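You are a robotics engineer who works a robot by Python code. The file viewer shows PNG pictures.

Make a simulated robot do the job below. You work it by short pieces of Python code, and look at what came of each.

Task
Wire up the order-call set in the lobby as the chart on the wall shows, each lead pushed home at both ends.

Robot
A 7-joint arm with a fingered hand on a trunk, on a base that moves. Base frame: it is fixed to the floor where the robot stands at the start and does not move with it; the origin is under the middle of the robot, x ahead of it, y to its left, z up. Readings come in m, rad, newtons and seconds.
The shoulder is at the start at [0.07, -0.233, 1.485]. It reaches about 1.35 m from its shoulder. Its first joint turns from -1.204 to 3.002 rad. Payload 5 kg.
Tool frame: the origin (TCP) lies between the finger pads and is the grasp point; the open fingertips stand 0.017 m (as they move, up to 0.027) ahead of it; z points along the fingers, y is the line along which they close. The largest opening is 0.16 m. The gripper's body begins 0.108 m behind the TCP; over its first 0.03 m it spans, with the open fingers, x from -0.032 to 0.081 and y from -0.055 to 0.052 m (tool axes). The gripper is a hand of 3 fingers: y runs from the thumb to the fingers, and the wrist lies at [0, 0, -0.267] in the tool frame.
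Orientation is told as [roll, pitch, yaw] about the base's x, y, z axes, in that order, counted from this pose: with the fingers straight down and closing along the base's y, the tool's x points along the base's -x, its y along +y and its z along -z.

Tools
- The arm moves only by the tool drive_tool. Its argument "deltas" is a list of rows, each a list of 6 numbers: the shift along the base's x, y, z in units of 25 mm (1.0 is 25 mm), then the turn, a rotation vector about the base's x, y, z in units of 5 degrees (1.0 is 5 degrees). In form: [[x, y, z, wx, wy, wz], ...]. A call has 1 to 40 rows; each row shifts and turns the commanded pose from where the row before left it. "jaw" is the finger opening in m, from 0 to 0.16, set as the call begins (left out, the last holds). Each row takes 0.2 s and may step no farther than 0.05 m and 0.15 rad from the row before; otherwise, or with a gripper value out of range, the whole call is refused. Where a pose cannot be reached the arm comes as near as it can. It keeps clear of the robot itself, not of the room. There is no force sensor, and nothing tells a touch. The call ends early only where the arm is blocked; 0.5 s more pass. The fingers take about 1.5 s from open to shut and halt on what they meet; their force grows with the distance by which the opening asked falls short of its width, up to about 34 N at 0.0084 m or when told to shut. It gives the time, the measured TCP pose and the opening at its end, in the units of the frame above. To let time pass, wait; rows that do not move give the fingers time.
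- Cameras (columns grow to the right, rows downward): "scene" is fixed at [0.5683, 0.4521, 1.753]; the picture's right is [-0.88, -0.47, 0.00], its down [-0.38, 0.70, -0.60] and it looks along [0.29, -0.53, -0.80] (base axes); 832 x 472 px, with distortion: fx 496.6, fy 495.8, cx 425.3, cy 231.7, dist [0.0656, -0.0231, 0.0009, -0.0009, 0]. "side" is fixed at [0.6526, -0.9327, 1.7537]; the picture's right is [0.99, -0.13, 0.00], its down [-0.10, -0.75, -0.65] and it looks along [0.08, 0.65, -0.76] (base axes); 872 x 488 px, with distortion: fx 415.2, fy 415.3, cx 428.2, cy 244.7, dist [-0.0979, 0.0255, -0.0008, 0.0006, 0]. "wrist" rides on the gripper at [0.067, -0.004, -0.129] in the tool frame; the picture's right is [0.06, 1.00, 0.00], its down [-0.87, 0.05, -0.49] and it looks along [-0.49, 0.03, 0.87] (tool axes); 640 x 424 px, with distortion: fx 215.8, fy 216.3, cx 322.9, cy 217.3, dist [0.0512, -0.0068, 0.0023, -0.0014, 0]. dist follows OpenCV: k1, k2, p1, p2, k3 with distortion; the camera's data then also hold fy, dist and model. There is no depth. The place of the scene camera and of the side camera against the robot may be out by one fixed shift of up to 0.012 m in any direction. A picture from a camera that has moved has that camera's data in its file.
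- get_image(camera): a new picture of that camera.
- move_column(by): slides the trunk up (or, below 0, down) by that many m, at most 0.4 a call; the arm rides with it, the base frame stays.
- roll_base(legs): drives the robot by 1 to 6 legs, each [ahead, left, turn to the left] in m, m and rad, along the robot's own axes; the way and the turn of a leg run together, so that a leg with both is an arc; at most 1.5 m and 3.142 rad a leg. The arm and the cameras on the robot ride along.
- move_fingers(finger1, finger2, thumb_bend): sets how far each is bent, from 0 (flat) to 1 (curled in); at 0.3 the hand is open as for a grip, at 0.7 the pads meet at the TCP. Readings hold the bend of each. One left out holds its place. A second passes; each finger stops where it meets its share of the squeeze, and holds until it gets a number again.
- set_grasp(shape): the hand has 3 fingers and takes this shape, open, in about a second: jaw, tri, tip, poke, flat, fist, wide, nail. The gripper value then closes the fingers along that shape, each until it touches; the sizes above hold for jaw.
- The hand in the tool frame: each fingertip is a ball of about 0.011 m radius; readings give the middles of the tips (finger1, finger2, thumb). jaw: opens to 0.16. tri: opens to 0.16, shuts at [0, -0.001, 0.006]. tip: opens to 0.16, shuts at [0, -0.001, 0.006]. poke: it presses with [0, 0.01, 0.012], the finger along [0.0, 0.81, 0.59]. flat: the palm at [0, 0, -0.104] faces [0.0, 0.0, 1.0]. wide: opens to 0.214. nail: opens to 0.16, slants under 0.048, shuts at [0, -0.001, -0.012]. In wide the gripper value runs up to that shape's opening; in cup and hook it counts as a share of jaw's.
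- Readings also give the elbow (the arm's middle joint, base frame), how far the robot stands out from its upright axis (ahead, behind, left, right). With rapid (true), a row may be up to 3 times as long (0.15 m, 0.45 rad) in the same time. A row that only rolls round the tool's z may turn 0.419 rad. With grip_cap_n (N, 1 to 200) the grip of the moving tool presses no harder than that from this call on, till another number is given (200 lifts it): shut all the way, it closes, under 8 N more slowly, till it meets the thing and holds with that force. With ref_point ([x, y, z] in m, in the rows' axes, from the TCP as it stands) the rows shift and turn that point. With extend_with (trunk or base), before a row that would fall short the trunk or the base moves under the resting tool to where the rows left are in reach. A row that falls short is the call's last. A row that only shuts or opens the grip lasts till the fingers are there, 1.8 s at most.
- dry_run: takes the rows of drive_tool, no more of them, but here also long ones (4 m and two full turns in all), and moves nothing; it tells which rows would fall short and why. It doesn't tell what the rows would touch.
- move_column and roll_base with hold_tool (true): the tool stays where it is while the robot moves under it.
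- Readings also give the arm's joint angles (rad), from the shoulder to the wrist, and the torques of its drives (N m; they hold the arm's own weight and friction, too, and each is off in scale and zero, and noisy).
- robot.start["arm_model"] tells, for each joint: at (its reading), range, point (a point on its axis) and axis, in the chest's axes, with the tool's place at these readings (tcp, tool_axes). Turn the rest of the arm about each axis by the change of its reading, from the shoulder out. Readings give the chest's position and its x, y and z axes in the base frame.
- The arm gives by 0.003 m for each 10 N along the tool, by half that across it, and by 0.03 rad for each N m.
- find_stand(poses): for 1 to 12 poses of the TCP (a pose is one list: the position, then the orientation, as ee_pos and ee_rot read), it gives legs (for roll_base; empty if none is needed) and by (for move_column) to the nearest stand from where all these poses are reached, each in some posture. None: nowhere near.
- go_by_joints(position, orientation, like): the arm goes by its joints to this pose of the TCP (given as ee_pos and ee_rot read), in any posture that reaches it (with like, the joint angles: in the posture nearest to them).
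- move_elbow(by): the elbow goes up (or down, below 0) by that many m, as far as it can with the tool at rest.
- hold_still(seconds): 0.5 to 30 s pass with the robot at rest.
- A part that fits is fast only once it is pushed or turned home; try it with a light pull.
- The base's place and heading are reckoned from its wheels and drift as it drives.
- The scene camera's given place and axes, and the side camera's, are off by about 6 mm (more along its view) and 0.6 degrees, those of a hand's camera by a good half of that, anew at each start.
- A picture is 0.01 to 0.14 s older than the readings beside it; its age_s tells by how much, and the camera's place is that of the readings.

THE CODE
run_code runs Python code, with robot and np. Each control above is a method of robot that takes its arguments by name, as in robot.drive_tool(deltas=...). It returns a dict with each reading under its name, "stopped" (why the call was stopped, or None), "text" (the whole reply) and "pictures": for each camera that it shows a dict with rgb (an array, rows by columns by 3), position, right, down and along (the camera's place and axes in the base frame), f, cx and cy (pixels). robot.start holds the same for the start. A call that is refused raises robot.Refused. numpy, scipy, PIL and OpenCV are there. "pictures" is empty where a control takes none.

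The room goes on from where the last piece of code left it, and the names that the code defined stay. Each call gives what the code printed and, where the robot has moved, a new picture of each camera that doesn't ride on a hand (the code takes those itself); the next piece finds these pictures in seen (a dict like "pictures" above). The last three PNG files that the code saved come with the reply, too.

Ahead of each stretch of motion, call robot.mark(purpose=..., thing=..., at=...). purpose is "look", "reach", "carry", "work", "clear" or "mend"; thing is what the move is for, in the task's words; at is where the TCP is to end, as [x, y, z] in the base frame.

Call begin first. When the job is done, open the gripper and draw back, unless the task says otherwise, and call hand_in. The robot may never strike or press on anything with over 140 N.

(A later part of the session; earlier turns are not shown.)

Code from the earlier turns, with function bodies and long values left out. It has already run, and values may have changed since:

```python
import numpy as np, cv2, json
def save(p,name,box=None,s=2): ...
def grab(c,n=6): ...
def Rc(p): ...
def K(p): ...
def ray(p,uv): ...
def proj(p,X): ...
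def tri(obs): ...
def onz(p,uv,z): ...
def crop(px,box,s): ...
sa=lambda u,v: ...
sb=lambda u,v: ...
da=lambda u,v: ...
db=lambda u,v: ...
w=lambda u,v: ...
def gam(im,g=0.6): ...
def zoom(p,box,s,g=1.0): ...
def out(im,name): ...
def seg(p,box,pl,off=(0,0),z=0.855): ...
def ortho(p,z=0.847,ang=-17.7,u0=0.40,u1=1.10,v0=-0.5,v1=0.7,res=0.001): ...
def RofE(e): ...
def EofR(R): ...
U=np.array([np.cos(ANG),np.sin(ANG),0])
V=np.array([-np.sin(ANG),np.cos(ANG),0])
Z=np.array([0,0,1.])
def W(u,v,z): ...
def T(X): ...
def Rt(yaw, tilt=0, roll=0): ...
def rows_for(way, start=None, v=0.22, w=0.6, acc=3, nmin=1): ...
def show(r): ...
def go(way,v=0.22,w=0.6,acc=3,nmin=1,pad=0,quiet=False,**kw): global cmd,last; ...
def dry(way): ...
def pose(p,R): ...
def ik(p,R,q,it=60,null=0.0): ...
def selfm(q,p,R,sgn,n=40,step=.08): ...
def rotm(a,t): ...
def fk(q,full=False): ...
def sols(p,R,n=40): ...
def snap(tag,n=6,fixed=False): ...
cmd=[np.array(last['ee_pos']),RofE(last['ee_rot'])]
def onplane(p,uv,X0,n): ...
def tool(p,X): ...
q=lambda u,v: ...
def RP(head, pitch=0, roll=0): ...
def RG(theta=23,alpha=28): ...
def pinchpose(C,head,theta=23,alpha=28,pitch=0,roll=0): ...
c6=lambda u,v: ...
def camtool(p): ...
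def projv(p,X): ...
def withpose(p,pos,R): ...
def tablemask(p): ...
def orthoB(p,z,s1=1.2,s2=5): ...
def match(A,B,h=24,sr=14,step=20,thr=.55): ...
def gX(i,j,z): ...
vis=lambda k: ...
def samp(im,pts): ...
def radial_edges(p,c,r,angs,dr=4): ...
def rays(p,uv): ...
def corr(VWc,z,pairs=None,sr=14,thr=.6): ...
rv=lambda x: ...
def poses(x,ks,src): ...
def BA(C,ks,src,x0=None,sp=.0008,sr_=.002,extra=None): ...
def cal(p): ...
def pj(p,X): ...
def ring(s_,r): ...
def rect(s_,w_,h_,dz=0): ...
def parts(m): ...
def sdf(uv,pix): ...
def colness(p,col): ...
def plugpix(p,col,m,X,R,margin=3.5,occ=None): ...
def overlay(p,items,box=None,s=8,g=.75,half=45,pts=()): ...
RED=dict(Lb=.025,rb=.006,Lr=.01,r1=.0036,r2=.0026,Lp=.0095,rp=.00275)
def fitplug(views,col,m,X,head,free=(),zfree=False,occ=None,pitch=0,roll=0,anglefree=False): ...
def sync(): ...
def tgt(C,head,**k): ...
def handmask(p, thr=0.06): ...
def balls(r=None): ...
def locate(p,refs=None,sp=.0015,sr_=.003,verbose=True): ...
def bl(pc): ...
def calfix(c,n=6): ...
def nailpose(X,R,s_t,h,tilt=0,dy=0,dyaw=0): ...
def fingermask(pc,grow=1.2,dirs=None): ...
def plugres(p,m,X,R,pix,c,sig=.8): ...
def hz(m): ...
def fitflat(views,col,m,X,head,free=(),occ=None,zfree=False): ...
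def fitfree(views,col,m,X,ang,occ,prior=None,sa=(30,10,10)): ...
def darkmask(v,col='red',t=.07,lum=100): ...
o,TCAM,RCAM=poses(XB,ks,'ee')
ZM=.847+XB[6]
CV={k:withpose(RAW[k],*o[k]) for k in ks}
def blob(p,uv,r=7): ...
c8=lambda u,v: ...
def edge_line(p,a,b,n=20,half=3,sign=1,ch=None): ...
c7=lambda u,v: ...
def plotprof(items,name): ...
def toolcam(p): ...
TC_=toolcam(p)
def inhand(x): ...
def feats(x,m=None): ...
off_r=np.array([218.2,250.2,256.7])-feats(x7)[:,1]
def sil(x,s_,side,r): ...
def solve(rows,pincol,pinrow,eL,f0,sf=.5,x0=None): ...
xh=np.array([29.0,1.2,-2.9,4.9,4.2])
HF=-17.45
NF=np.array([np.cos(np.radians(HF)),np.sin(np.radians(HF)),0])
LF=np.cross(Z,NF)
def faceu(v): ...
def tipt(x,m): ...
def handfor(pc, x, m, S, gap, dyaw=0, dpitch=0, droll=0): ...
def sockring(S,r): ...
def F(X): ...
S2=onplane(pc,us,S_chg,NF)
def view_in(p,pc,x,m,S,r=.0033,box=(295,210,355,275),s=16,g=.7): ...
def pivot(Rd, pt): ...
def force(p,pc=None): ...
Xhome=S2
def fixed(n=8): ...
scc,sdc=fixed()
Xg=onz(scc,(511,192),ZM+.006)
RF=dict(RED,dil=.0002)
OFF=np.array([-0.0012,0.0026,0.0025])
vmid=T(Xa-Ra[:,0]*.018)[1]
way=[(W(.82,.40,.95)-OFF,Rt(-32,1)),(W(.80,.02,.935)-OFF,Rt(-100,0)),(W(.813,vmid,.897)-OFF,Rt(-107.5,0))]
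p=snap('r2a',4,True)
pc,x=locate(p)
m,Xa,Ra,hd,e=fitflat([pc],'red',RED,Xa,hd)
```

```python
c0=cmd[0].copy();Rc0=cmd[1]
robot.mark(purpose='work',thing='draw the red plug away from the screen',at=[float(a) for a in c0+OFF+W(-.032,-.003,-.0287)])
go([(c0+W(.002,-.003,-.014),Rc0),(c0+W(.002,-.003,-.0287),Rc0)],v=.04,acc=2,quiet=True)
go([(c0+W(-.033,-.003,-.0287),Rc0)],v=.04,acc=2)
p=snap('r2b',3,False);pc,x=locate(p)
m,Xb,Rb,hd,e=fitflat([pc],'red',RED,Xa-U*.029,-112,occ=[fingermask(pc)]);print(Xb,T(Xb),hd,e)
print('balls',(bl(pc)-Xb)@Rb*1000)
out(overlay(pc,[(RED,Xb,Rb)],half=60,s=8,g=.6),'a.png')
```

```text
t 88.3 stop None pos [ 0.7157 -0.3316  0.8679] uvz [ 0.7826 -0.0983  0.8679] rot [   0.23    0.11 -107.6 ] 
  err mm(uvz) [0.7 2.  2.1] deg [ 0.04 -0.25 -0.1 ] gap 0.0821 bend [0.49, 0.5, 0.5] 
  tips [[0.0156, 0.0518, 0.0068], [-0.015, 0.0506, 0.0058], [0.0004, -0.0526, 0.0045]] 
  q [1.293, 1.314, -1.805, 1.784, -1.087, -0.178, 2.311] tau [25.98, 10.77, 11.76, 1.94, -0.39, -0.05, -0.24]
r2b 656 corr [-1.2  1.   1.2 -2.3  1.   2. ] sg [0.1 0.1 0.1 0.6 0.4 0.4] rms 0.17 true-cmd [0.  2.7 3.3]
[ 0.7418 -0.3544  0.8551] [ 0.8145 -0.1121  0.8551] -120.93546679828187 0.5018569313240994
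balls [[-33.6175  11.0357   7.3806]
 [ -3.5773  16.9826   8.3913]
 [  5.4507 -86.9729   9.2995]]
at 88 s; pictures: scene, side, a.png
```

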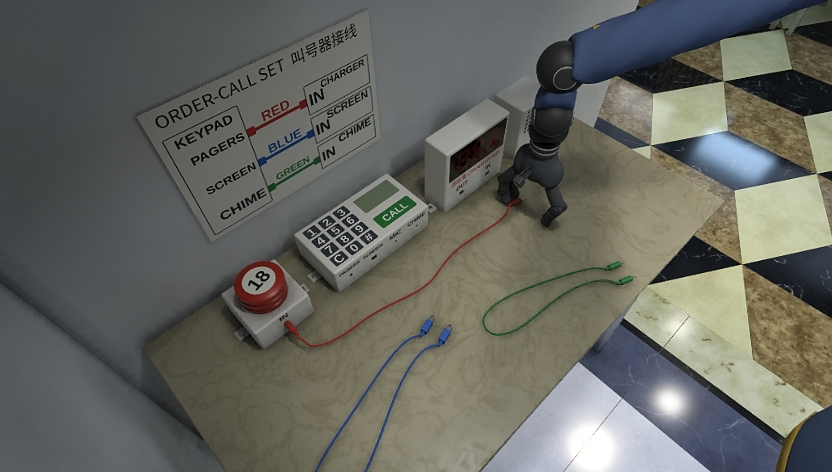

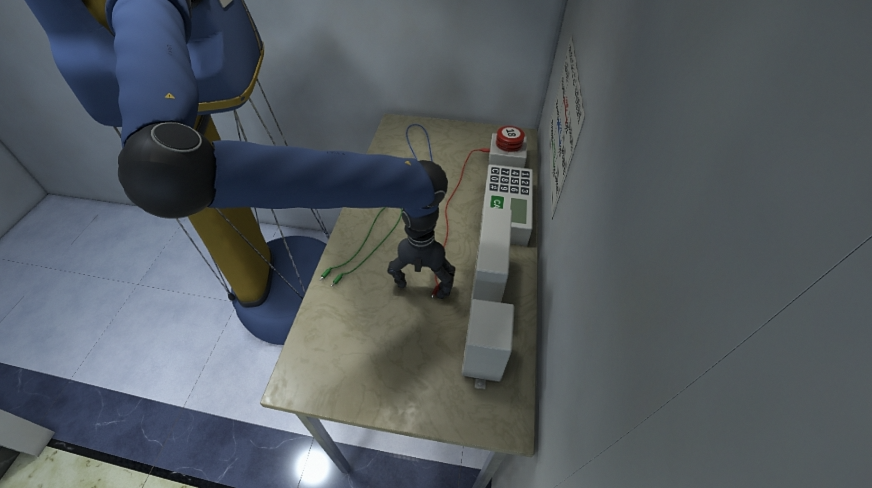

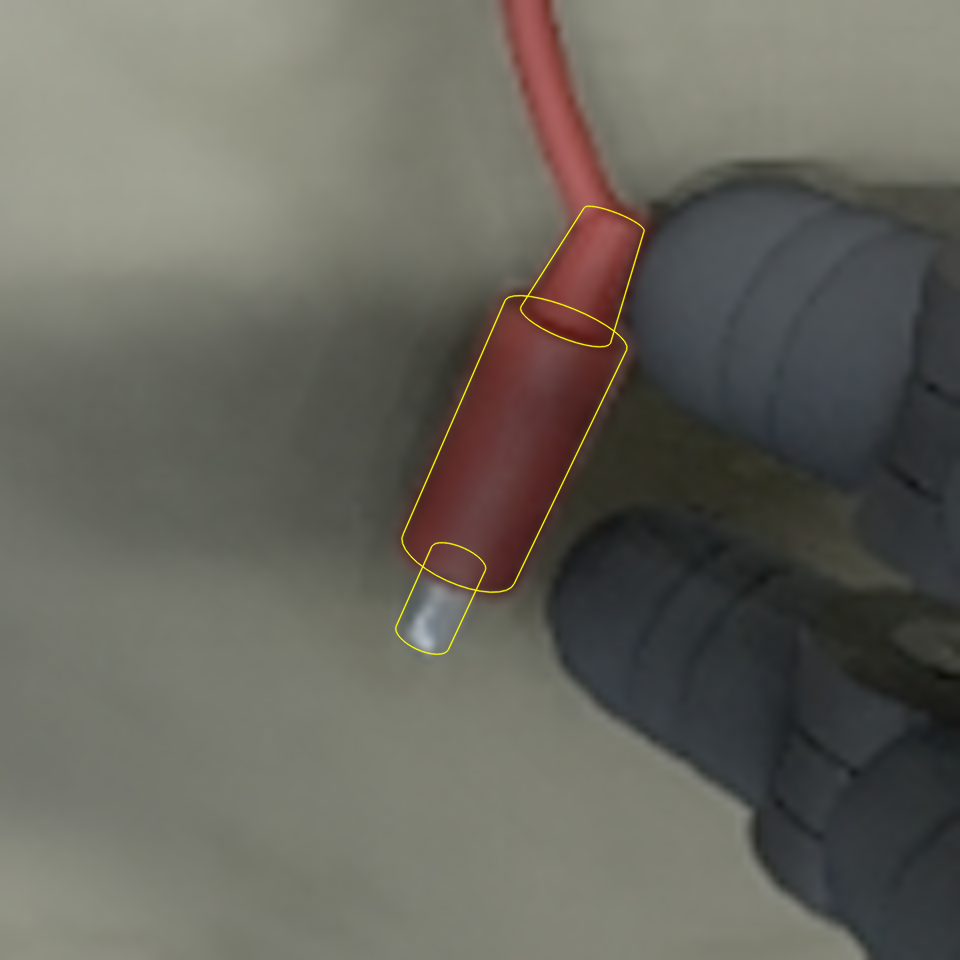

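```python
tg=nailpose(Xb,Rb,.0273,-.0005,dy=-.0015,dyaw=6)
robot.mark(purpose='reach',thing='red lead, second plug',at=[float(a) for a in tg[0]+OFF])
go([(tg[0]+Z*.022,tg[1])],v=.06,acc=2,quiet=True)
rows=[[0.]*6]*2+[[float(a) for a in r] for r in rows_for([tg],v=.03,acc=2)]
last=robot.drive_tool(deltas=rows,jaw=0.023);cmd=[tg[0],tg[1]];show(last)
p=snap('r2c',3,False);pc,x=locate(p)
m,Xb,Rb,hd,e=fitflat([pc],'red',RED,Xb,hd,occ=[fingermask(pc)]);print(Xb,T(Xb),hd,e)
print('h',pc['ee'][2]-ZM,'balls',(bl(pc)-Xb)@Rb*1000)
out(overlay(pc,[(RED,Xb,Rb)],half=60,s=8,g=.6),'a.png')
```

```text
t 93.0 stop None pos [ 0.7545 -0.3297  0.8488] uvz [ 0.819  -0.0847  0.8488] rot [  -0.06    0.34 -115.16] 
  err mm(uvz) [-2.2  2.6  2.4] deg [ 0.34 -0.09 -0.23] gap 0.0224 bend [0.7, 0.7, 0.55] 
  tips [[0.0154, 0.0222, -0.0115], [-0.0151, 0.0208, -0.0119], [0.001, -0.0234, -0.013]] 
  q [1.283, 1.237, -1.808, 1.676, -1.07, -0.145, 2.421] tau [31.22, 10.88, 12.5, 0.3, 0.23, -0.3, -0.27]
r2c 481 corr [ 0.7 -0.3  0.  -1.8  1.4 -0.5] sg [0.1 0.1 0.1 0.7 0.3 0.5] rms 0.19 true-cmd [-0.6  2.8  2.4]
[ 0.7413 -0.3542  0.8551] [ 0.8139 -0.112   0.8551] -122.2258020227059 0.4519373116104257
h -0.0005699278562834031 balls [[-45.827   19.0414   5.2554]
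 [-15.3839  21.3876   5.5417]
 [-25.9459 -24.449    6.7686]]
at 93 s; pictures: scene, side, a.png
```

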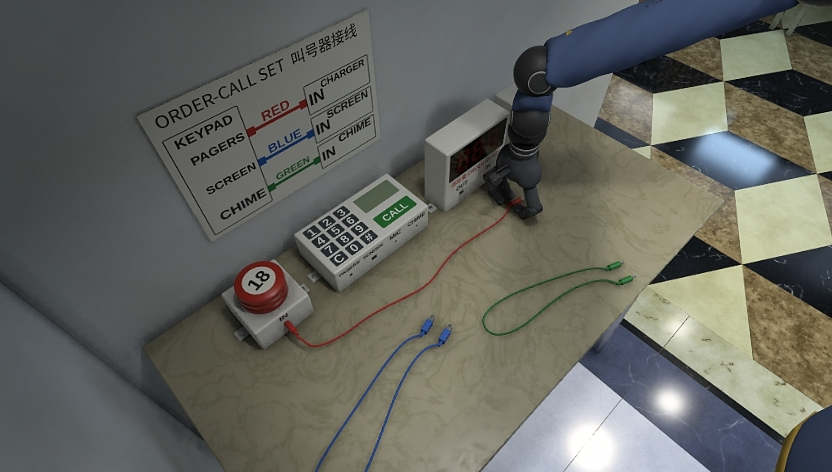

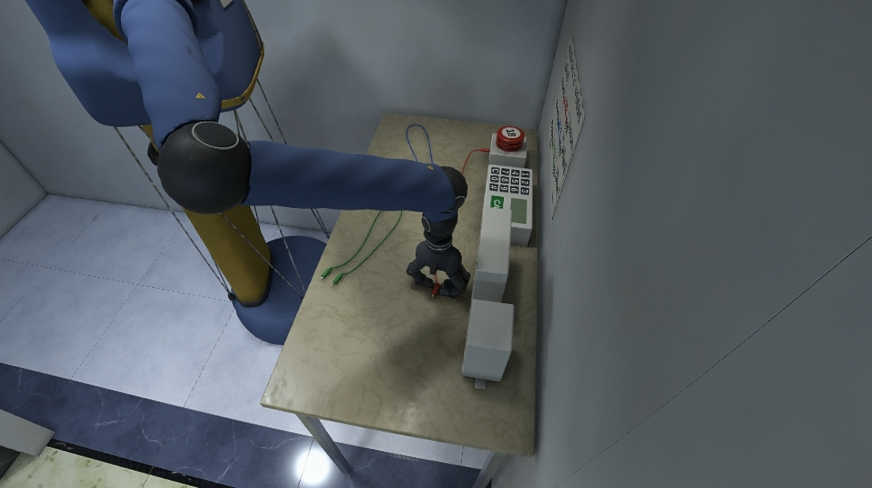

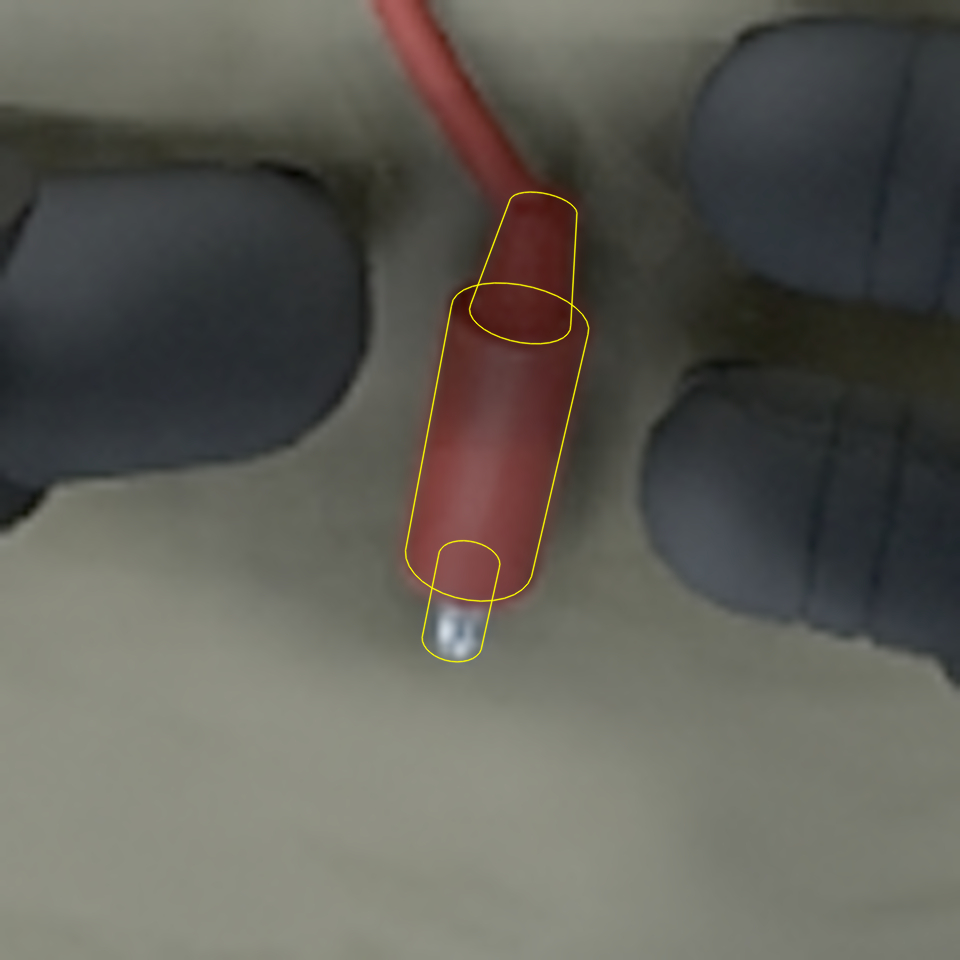

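```python
go([(cmd[0]+Rb[:,0]*.0015,cmd[1])],acc=1,pad=5,jaw=0.002,grip_cap_n=8,quiet=True)
go([tuple(cmd)],acc=1,pad=2,jaw=0.0,grip_cap_n=14)
p=snap('r2d',3,False);pc,x=locate(p)
def view_hand(p,xs,m,box=(290,190,355,268),s=11,g=.6):
    pt=withpose(p,TCAM,RCAM);return overlay(pt,[(m,)+inhand(x) for x in xs],box=box,s=s,g=g)
out(view_hand(p,[[28.5,1.2,-5.9,4,0]],RED),'a.png')
```

```text
t 95.7 stop None pos [ 0.7548 -0.3319  0.8489] uvz [ 0.82   -0.0867  0.8489] rot [  -0.06    0.34 -115.16] 
  err mm(uvz) [-0.8  2.1  2.5] deg [ 0.34 -0.09 -0.23] gap 0.0026 bend [0.75, 0.74, 0.86] 
  tips [[0.0155, 0.0103, -0.0128], [-0.015, 0.0112, -0.0117], [-0.0003, -0.0127, -0.0145]] 
  q [1.283, 1.241, -1.808, 1.677, -1.068, -0.145, 2.419] tau [30.84, 10.87, 11.99, 0.75, -0.07, -0.23, -0.23]
r2d 480 corr [-0.6  0.9  0.  -0.9  1.3 -0.6] sg [0.1 0.1 0.1 0.7 0.3 0.5] rms 0.13 true-cmd [-0.8  3.1  2.5]
at 96 s; pictures: scene, side, a.png
```

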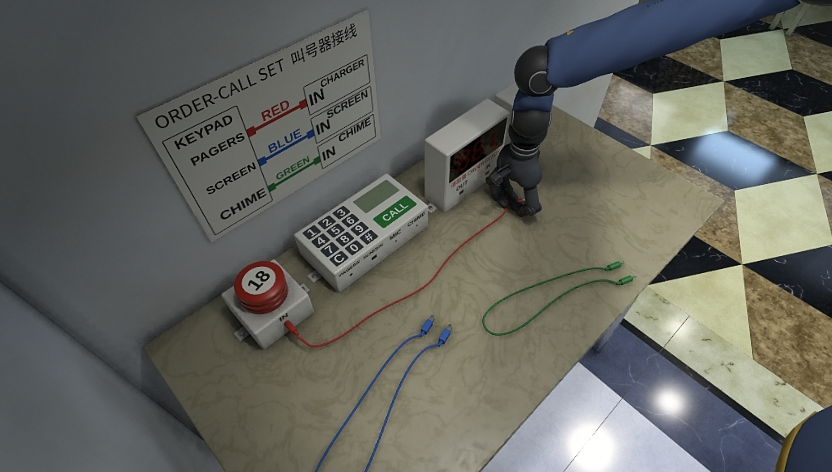

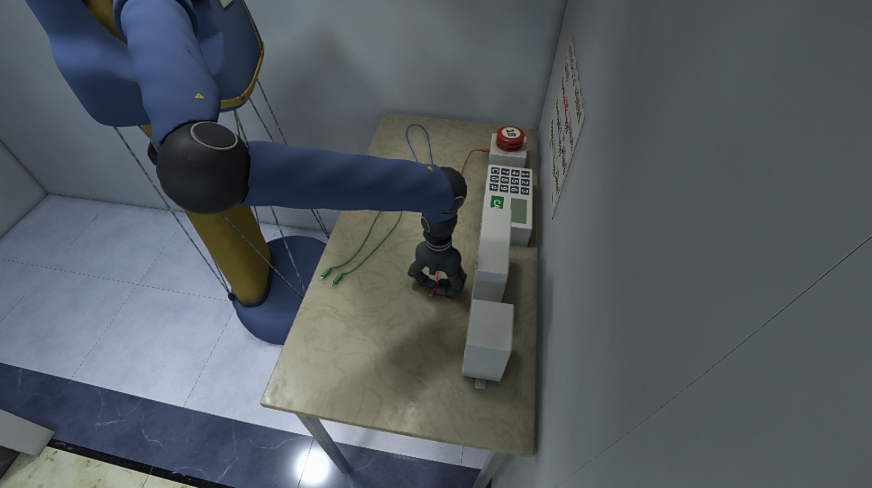

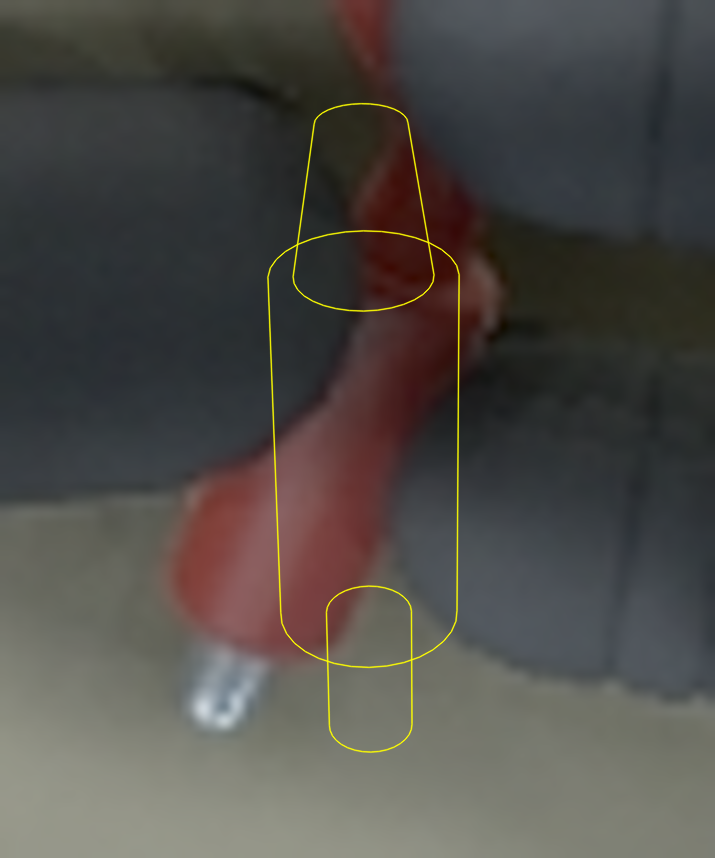

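```python
pa=p
robot.mark(purpose='carry',thing='red lead to the keypad PAGERS',at=[float(a) for a in W(.88,.315,.88)])
go([(cmd[0]+Z*.012-U*.002,cmd[1]),(cmd[0]+Z*.022-U*.012+V*.008,cmd[1])],v=.035,acc=2)
p=snap('r2e',3,True);pc,x=locate(p)
out(np.hstack([view_hand(pa,[[27.5,-6.5,-5.9,-20,0]],RED,s=9),view_hand(p,[[27.5,-6.5,-5.9,-20,0]],RED,s=9)]),'a.png')
out(zoom(p['side'],(390,240,490,320),11,.6),'b.png')
```

```text
t 97.4 stop None pos [ 0.7451 -0.3214  0.8708] uvz [ 0.8075 -0.0797  0.8708] rot [  -0.06    0.34 -115.16] 
  err mm(uvz) [-1.3  1.1  2.4] deg [ 0.34 -0.09 -0.23] gap 0.0013 bend [0.75, 0.74, 0.85] 
  tips [[0.0146, 0.0079, -0.0116], [-0.015, 0.0112, -0.0117], [-0.0003, -0.0127, -0.0145]] 
  q [1.299, 1.264, -1.789, 1.735, -1.108, -0.157, 2.452] tau [30.6, 9.84, 13.3, 0.8, -0.07, -0.09, -0.24]
r2e 626 corr [ 0.4  0.7  0.  -2.3  0.3 -0.2] sg [0.1 0.1 0.1 0.5 0.3 0.4] rms 0.14 true-cmd [-0.5  2.1  2.4]
at 97 s; pictures: scene, side, a.png, b.png
```

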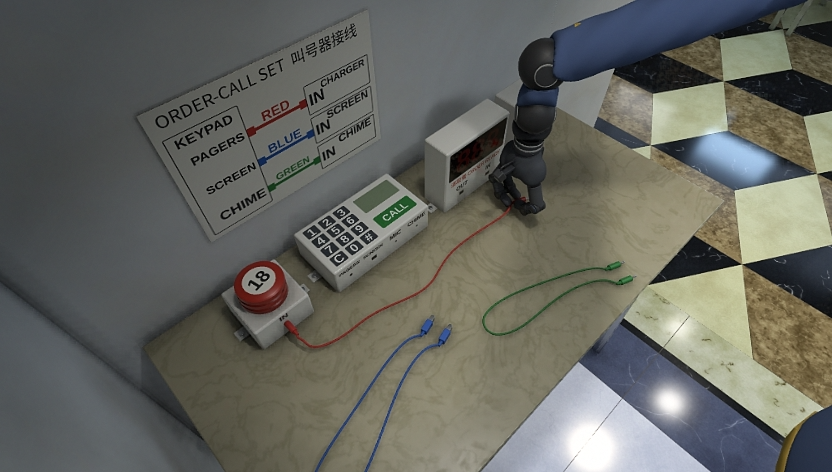

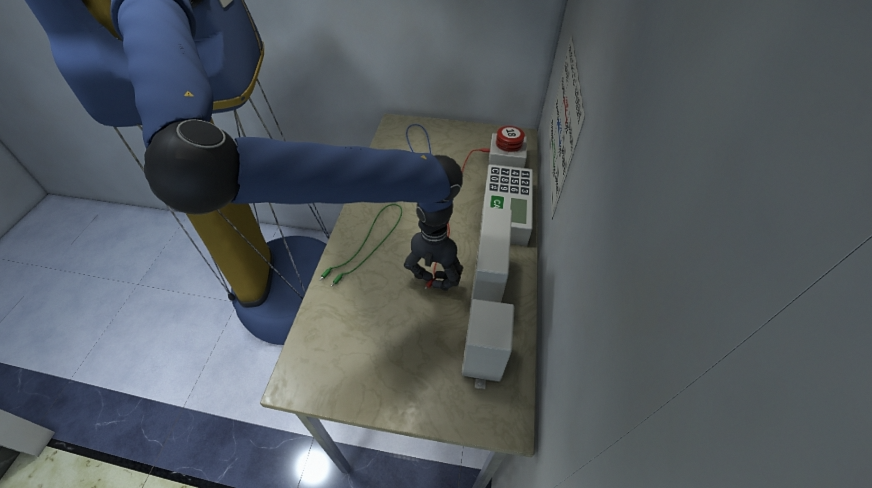

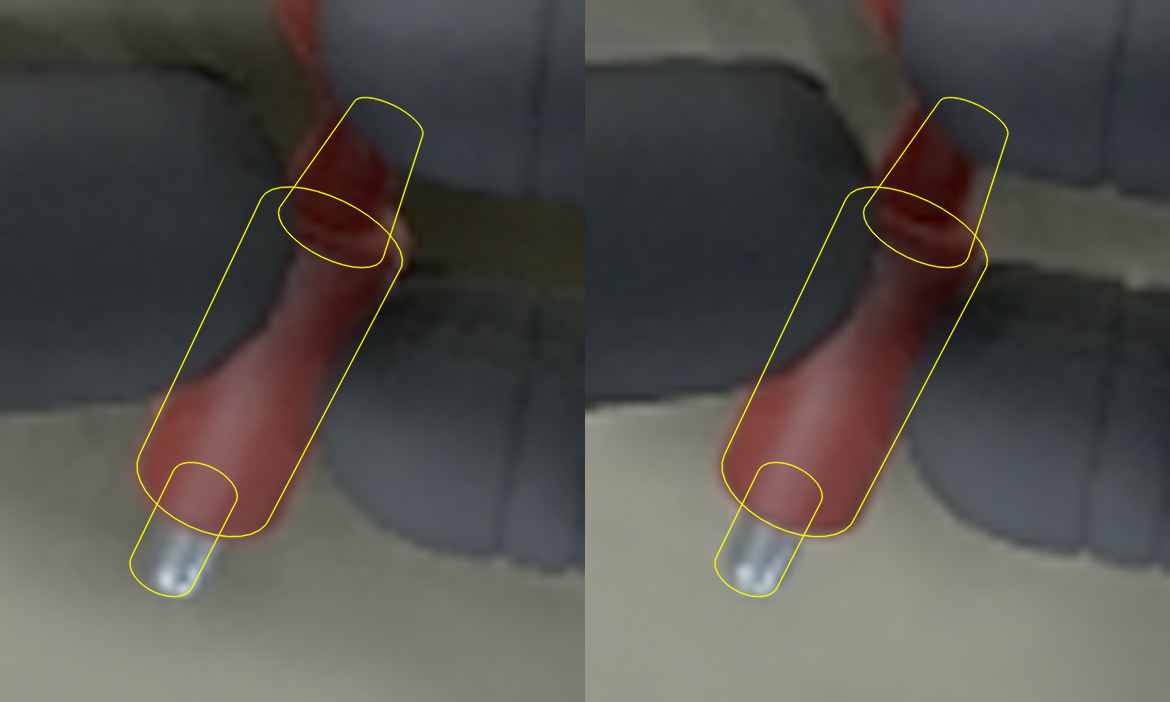

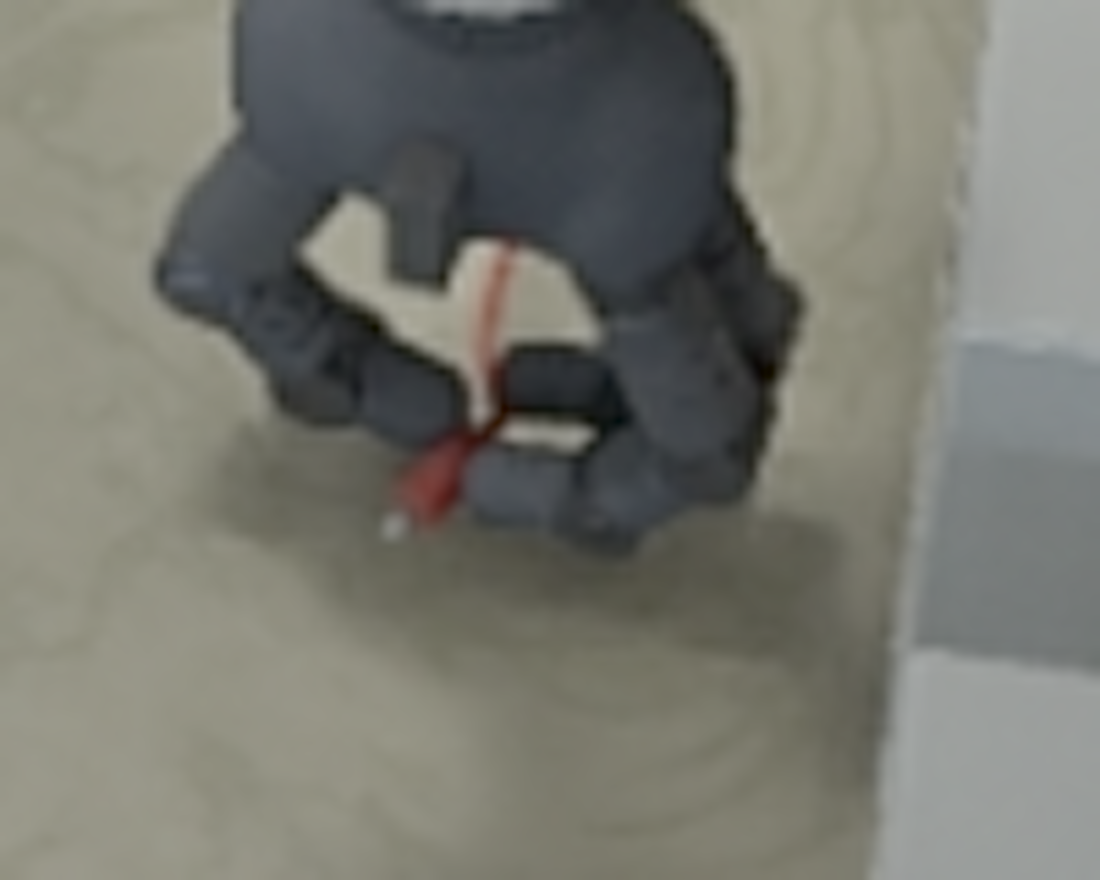

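```python
def axprof(p,x,m,ds=(-1,0,1),ext=(-.034,.016)):
    X,R=inhand(x);h=hz(m)
    a,b=pj(TC_,[X+R@[-m['Lb'],0,h],X+R@[0,0,h]])
    rows=np.arange(np.floor(a[1]-10),b[1]+14,.1);cols=a[0]+(b[0]-a[0])*(rows-a[1])/(b[1]-a[1])
    return rows,np.mean([samp(p['f32'],np.c_[cols+d,rows]) for d in ds],0)
xg=[27.5,-6.2,-5.9,-19,0]
plotprof([(q_['tag'],)+axprof(q_,xg,RED)+(feats(xg)[:,1]+off_r,) for q_ in(pa,p)],'a.png')
sdc=withpose(p['side'],CV['side']['position'],Rc(CV['side']))
ims=[]
for xx in([27.5,-6.2,-5.9,-19,0],[26.3,-6.0,-7.6,-18,-7]):
    Xt,Rtl=inhand(xx);ims.append(np.vstack([overlay(sdc,[(RED,pc['ee']+pc['R']@Xt,pc['R']@Rtl)],half=16,s=18,g=.6),view_hand(p,[xx],RED,box=(290,200,354,264),s=9)]))
out(np.hstack(ims),'b.png')
out(zoom(p,(110,160,340,300),6,.5),'c.png')
```

```text
at 97 s; pictures: a.png, b.png, c.png
```

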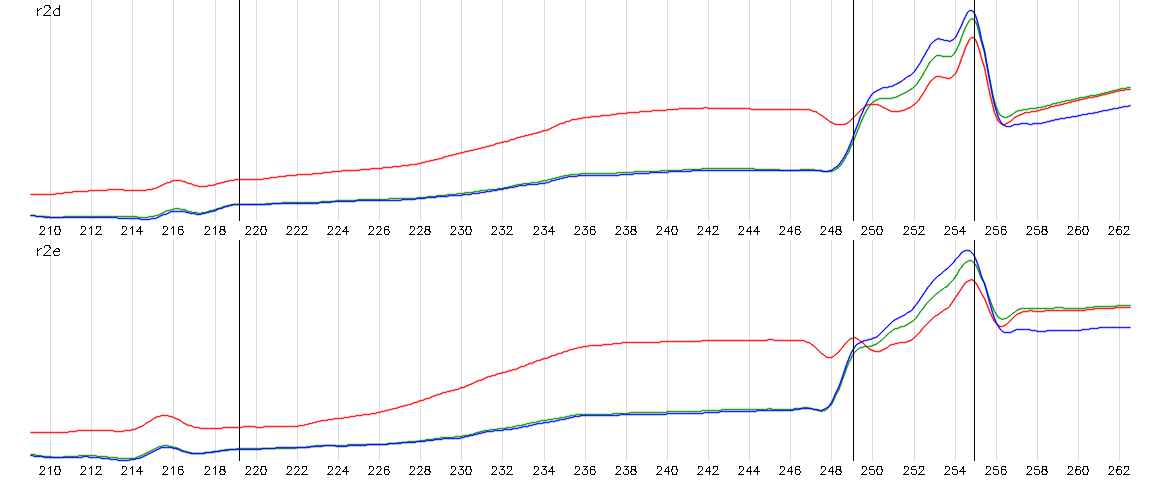

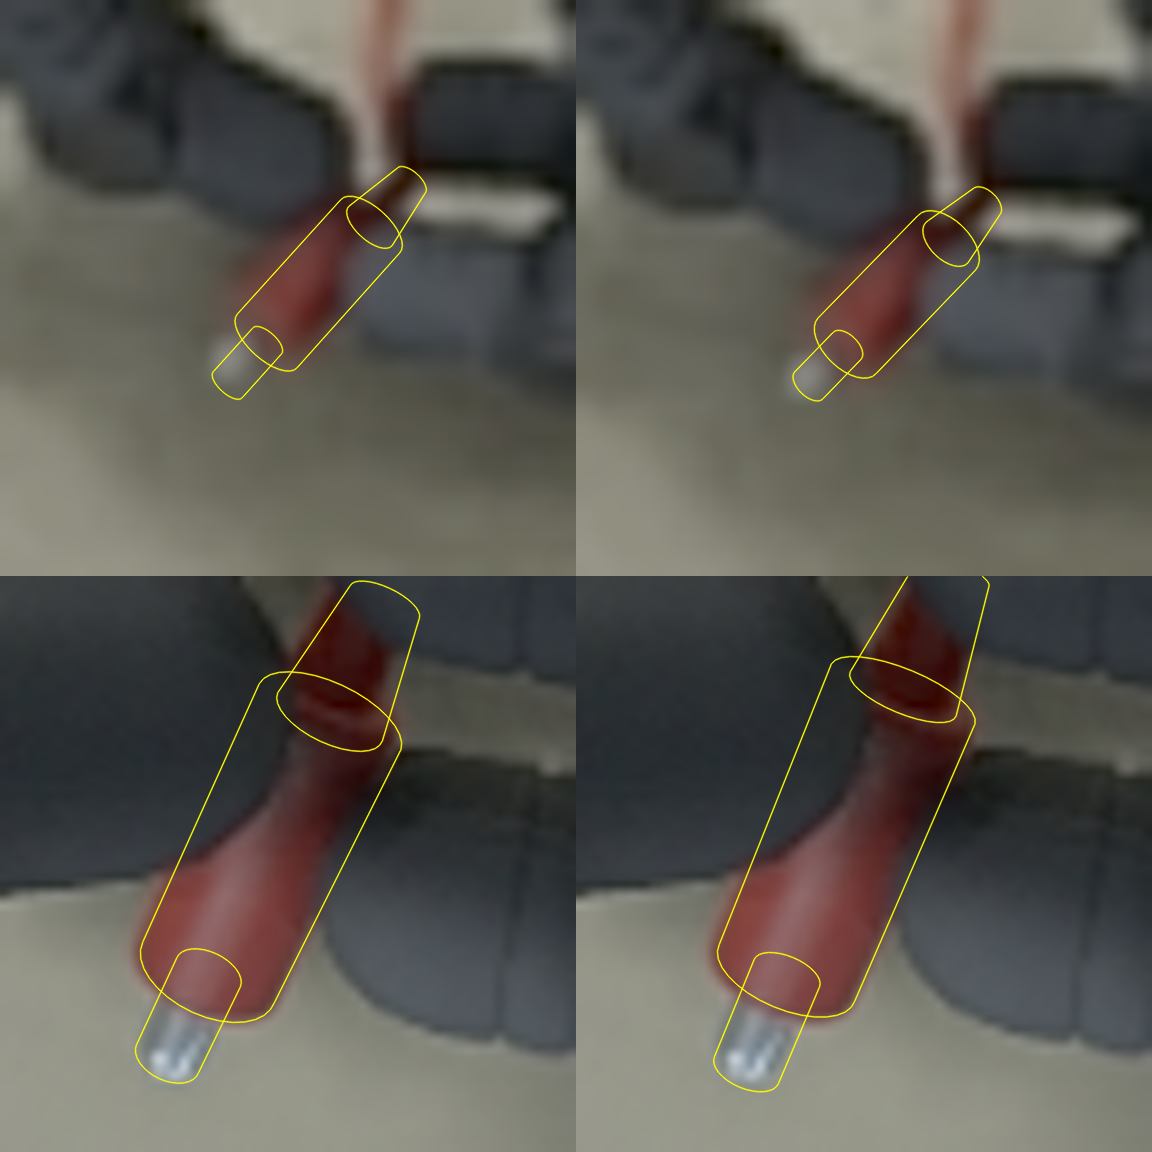

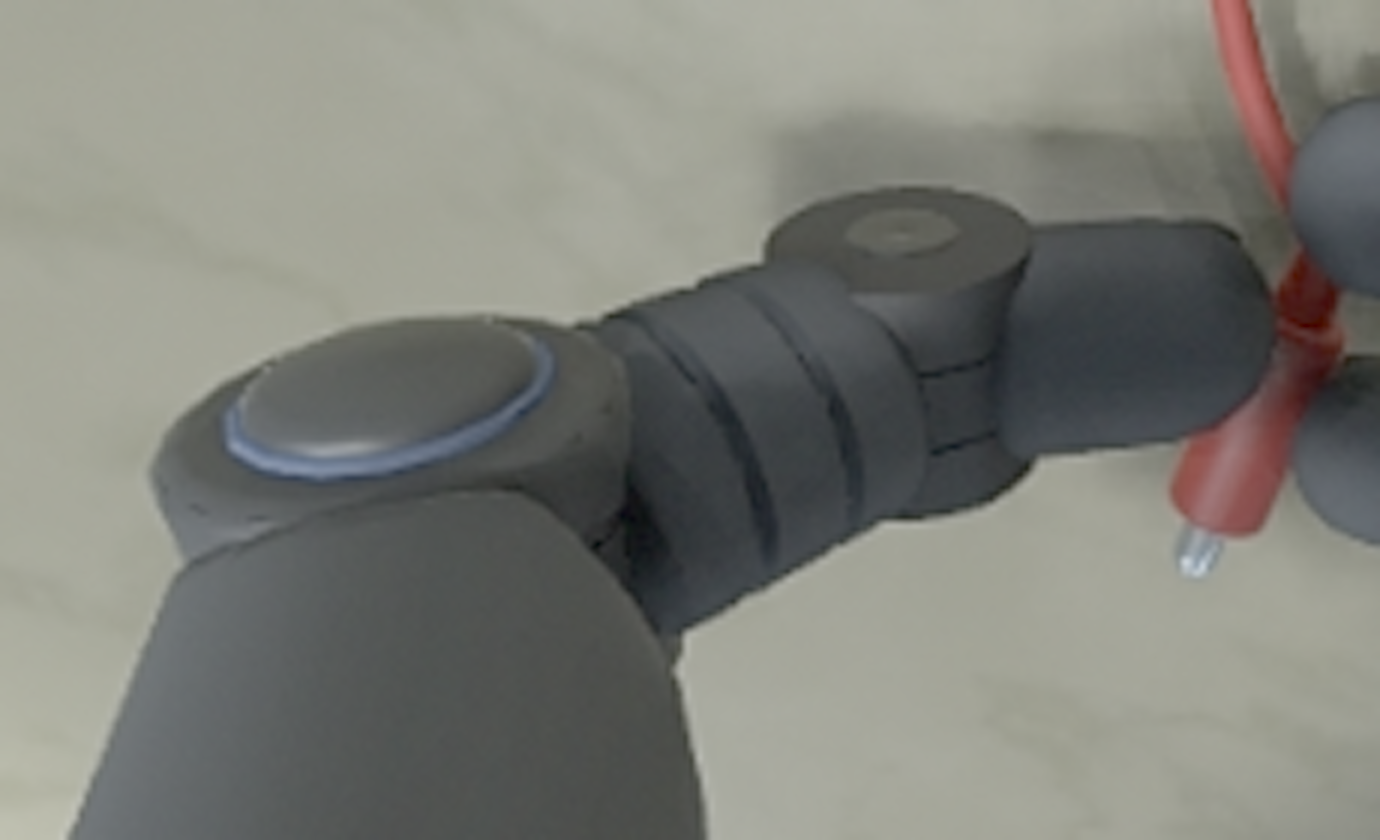

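```python
import time, inspect
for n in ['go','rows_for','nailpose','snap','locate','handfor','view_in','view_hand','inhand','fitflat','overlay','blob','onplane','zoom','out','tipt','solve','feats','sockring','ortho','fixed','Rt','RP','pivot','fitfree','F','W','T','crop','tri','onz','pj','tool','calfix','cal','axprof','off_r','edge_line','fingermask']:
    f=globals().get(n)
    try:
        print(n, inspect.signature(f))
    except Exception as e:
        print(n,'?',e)
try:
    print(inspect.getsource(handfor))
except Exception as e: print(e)
print(cmd)
p=snap('ctx0',1,True)
print(p.keys())
out(p['scene']['rgb'] if isinstance(p['scene'],dict) else p['scene'],'a.png')
out(p['side']['rgb'],'b.png')
out(p['rgb'],'c.png')
```

```text
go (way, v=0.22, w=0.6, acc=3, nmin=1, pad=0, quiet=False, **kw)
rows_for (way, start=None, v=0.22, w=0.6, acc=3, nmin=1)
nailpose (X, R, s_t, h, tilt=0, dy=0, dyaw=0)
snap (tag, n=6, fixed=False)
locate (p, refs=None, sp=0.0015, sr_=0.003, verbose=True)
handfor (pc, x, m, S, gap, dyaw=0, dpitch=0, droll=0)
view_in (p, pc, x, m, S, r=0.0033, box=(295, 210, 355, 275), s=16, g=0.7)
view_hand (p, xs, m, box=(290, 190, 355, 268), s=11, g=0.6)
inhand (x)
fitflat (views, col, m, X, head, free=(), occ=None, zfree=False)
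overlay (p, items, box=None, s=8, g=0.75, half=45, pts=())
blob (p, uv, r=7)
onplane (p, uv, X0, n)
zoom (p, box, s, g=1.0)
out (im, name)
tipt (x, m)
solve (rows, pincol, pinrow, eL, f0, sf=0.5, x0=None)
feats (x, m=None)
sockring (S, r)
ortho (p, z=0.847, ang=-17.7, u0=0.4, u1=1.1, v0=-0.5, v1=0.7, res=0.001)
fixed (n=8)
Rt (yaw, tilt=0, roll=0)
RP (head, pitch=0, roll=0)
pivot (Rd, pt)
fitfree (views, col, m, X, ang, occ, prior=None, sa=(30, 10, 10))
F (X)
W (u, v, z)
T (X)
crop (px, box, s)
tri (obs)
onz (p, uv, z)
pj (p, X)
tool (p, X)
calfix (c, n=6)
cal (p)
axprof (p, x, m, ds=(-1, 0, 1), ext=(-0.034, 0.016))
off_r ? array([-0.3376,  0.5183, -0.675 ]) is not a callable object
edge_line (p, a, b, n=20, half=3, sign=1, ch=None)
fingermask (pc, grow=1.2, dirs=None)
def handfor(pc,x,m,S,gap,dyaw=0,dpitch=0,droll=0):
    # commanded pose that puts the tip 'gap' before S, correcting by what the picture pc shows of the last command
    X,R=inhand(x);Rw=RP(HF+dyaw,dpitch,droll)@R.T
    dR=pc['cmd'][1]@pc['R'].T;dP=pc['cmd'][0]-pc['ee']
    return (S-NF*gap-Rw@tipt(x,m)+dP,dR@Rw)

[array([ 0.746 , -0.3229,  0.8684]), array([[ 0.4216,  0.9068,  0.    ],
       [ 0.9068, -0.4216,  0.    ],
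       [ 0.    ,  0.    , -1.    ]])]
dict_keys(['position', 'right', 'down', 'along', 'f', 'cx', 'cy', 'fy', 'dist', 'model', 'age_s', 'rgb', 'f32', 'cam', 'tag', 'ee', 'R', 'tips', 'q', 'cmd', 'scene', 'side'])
at 97 s; pictures: a.png, b.png, c.png
```

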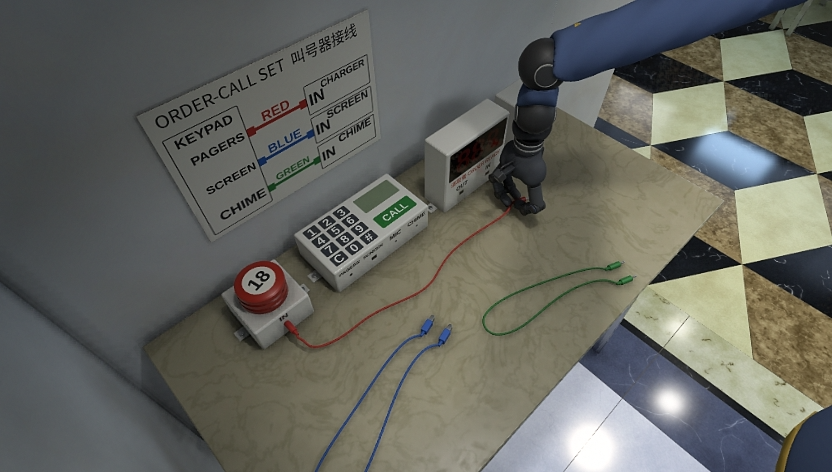

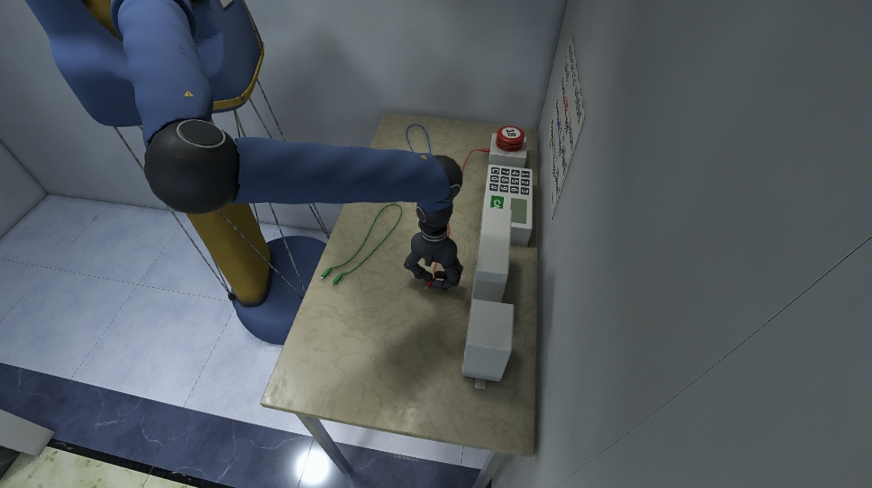

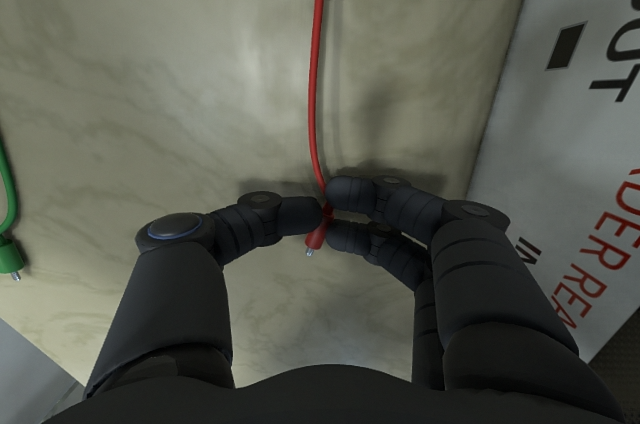

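```python
p=snap('r2hold',6,True)
out(view_hand(p,[[26.3,-6.0,-7.6,-18,-6]],RED,box=(270,160,370,275),s=8),'a.png')
out(zoom(p,(270,160,370,275),8,.6),'b.png')
out(zoom(p['side'],(390,240,480,320),10,.6),'c.png')
print(p['tips'])
```

```text
[[ 0.0146  0.0079 -0.0116]
 [-0.015   0.0112 -0.0117]
 [-0.0003 -0.0127 -0.0145]]
at 97 s; pictures: a.png, b.png, c.png
```

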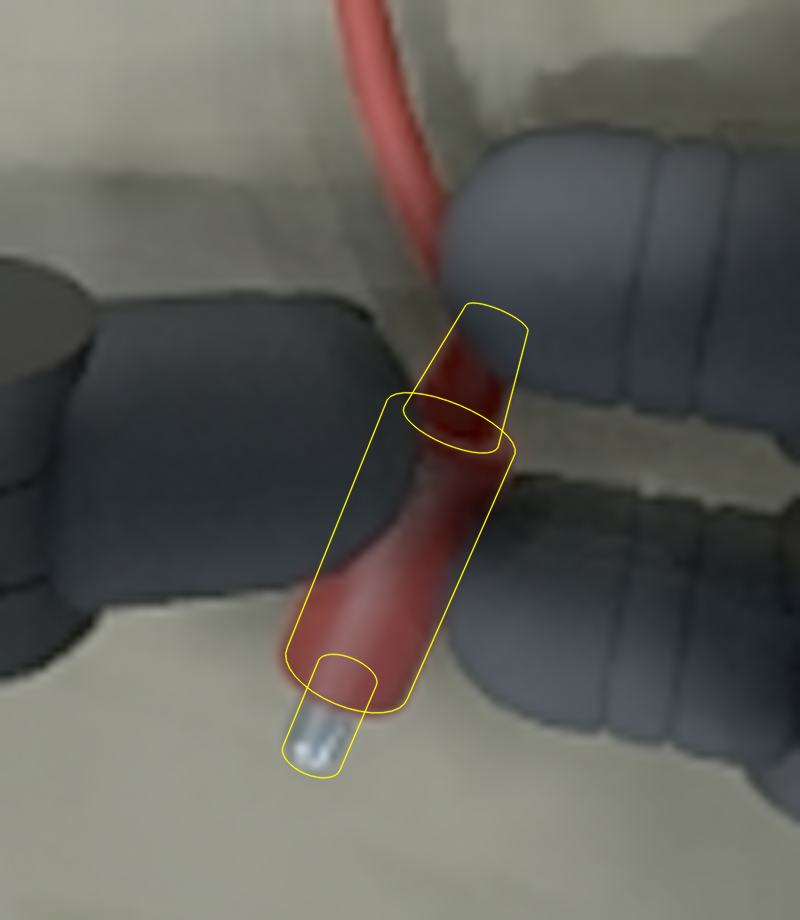

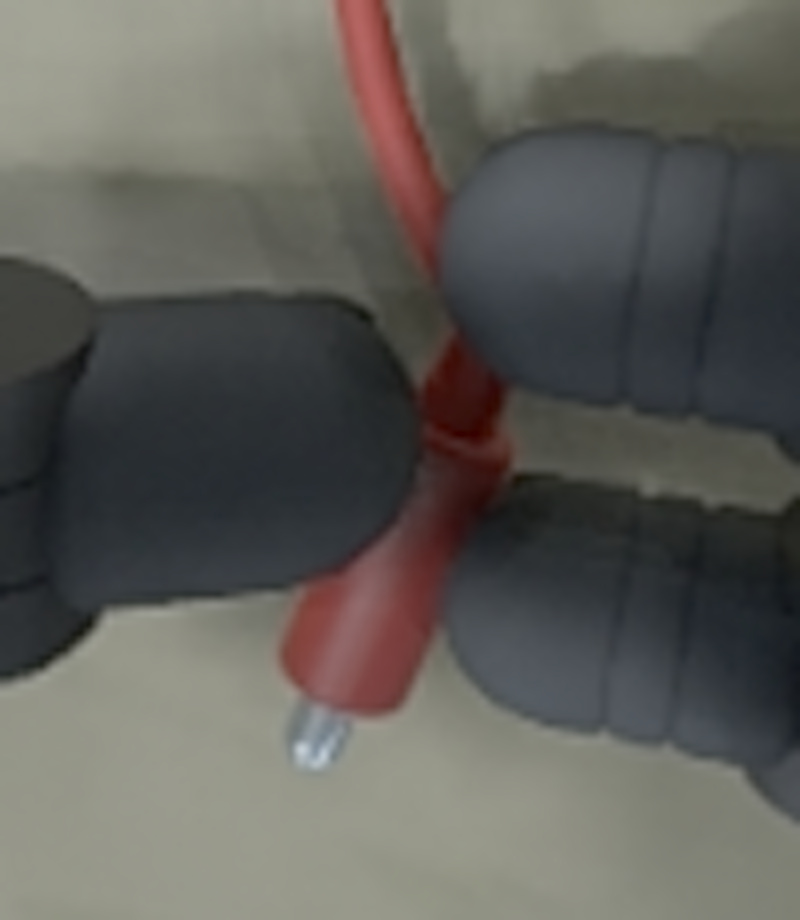

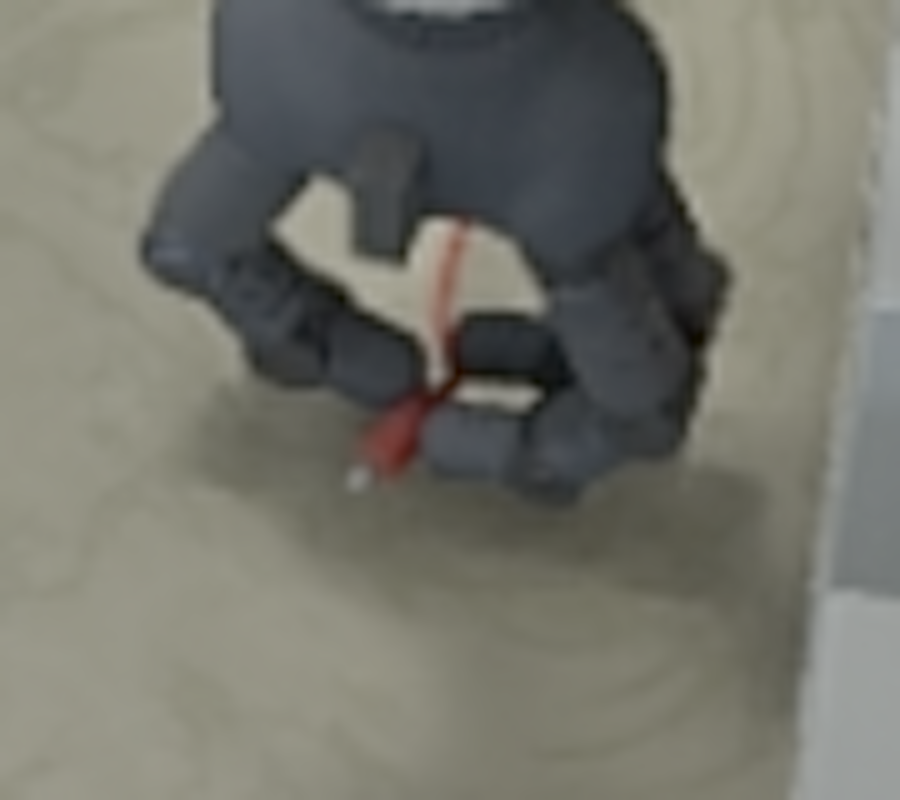

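```python
out(zoom(p,(110,160,350,300),5,.5),'a.png')
out(zoom(p,(310,160,550,300),5,.5),'b.png')
out(zoom(p['side'],(395,235,470,300),14,.45),'c.png')
pt=withpose(p,TCAM,RCAM)
for nm,uv in dict(tDIP=(257,200),tPIP=(176,226)).items():
    for w in (.010,.012,.014,.016):
        print(nm,w,(onplane(pt,np.array(uv,float),np.array([w,0,0]),np.array([1.,0,0]))*1000).round(1))
```

```text
tDIP 0.01 [ 10.  -38.7 -17.3]
tDIP 0.012 [ 12.  -37.4 -21.4]
tDIP 0.014 [ 14.  -36.2 -25.5]
tDIP 0.016 [ 16.  -34.9 -29.6]
tPIP 0.01 [ 10.  -65.6 -47.3]
tPIP 0.012 [ 12.  -63.4 -50.3]
tPIP 0.014 [ 14.  -61.2 -53.3]
tPIP 0.016 [ 16.  -58.9 -56.3]
at 97 s; pictures: a.png, b.png, c.png
```

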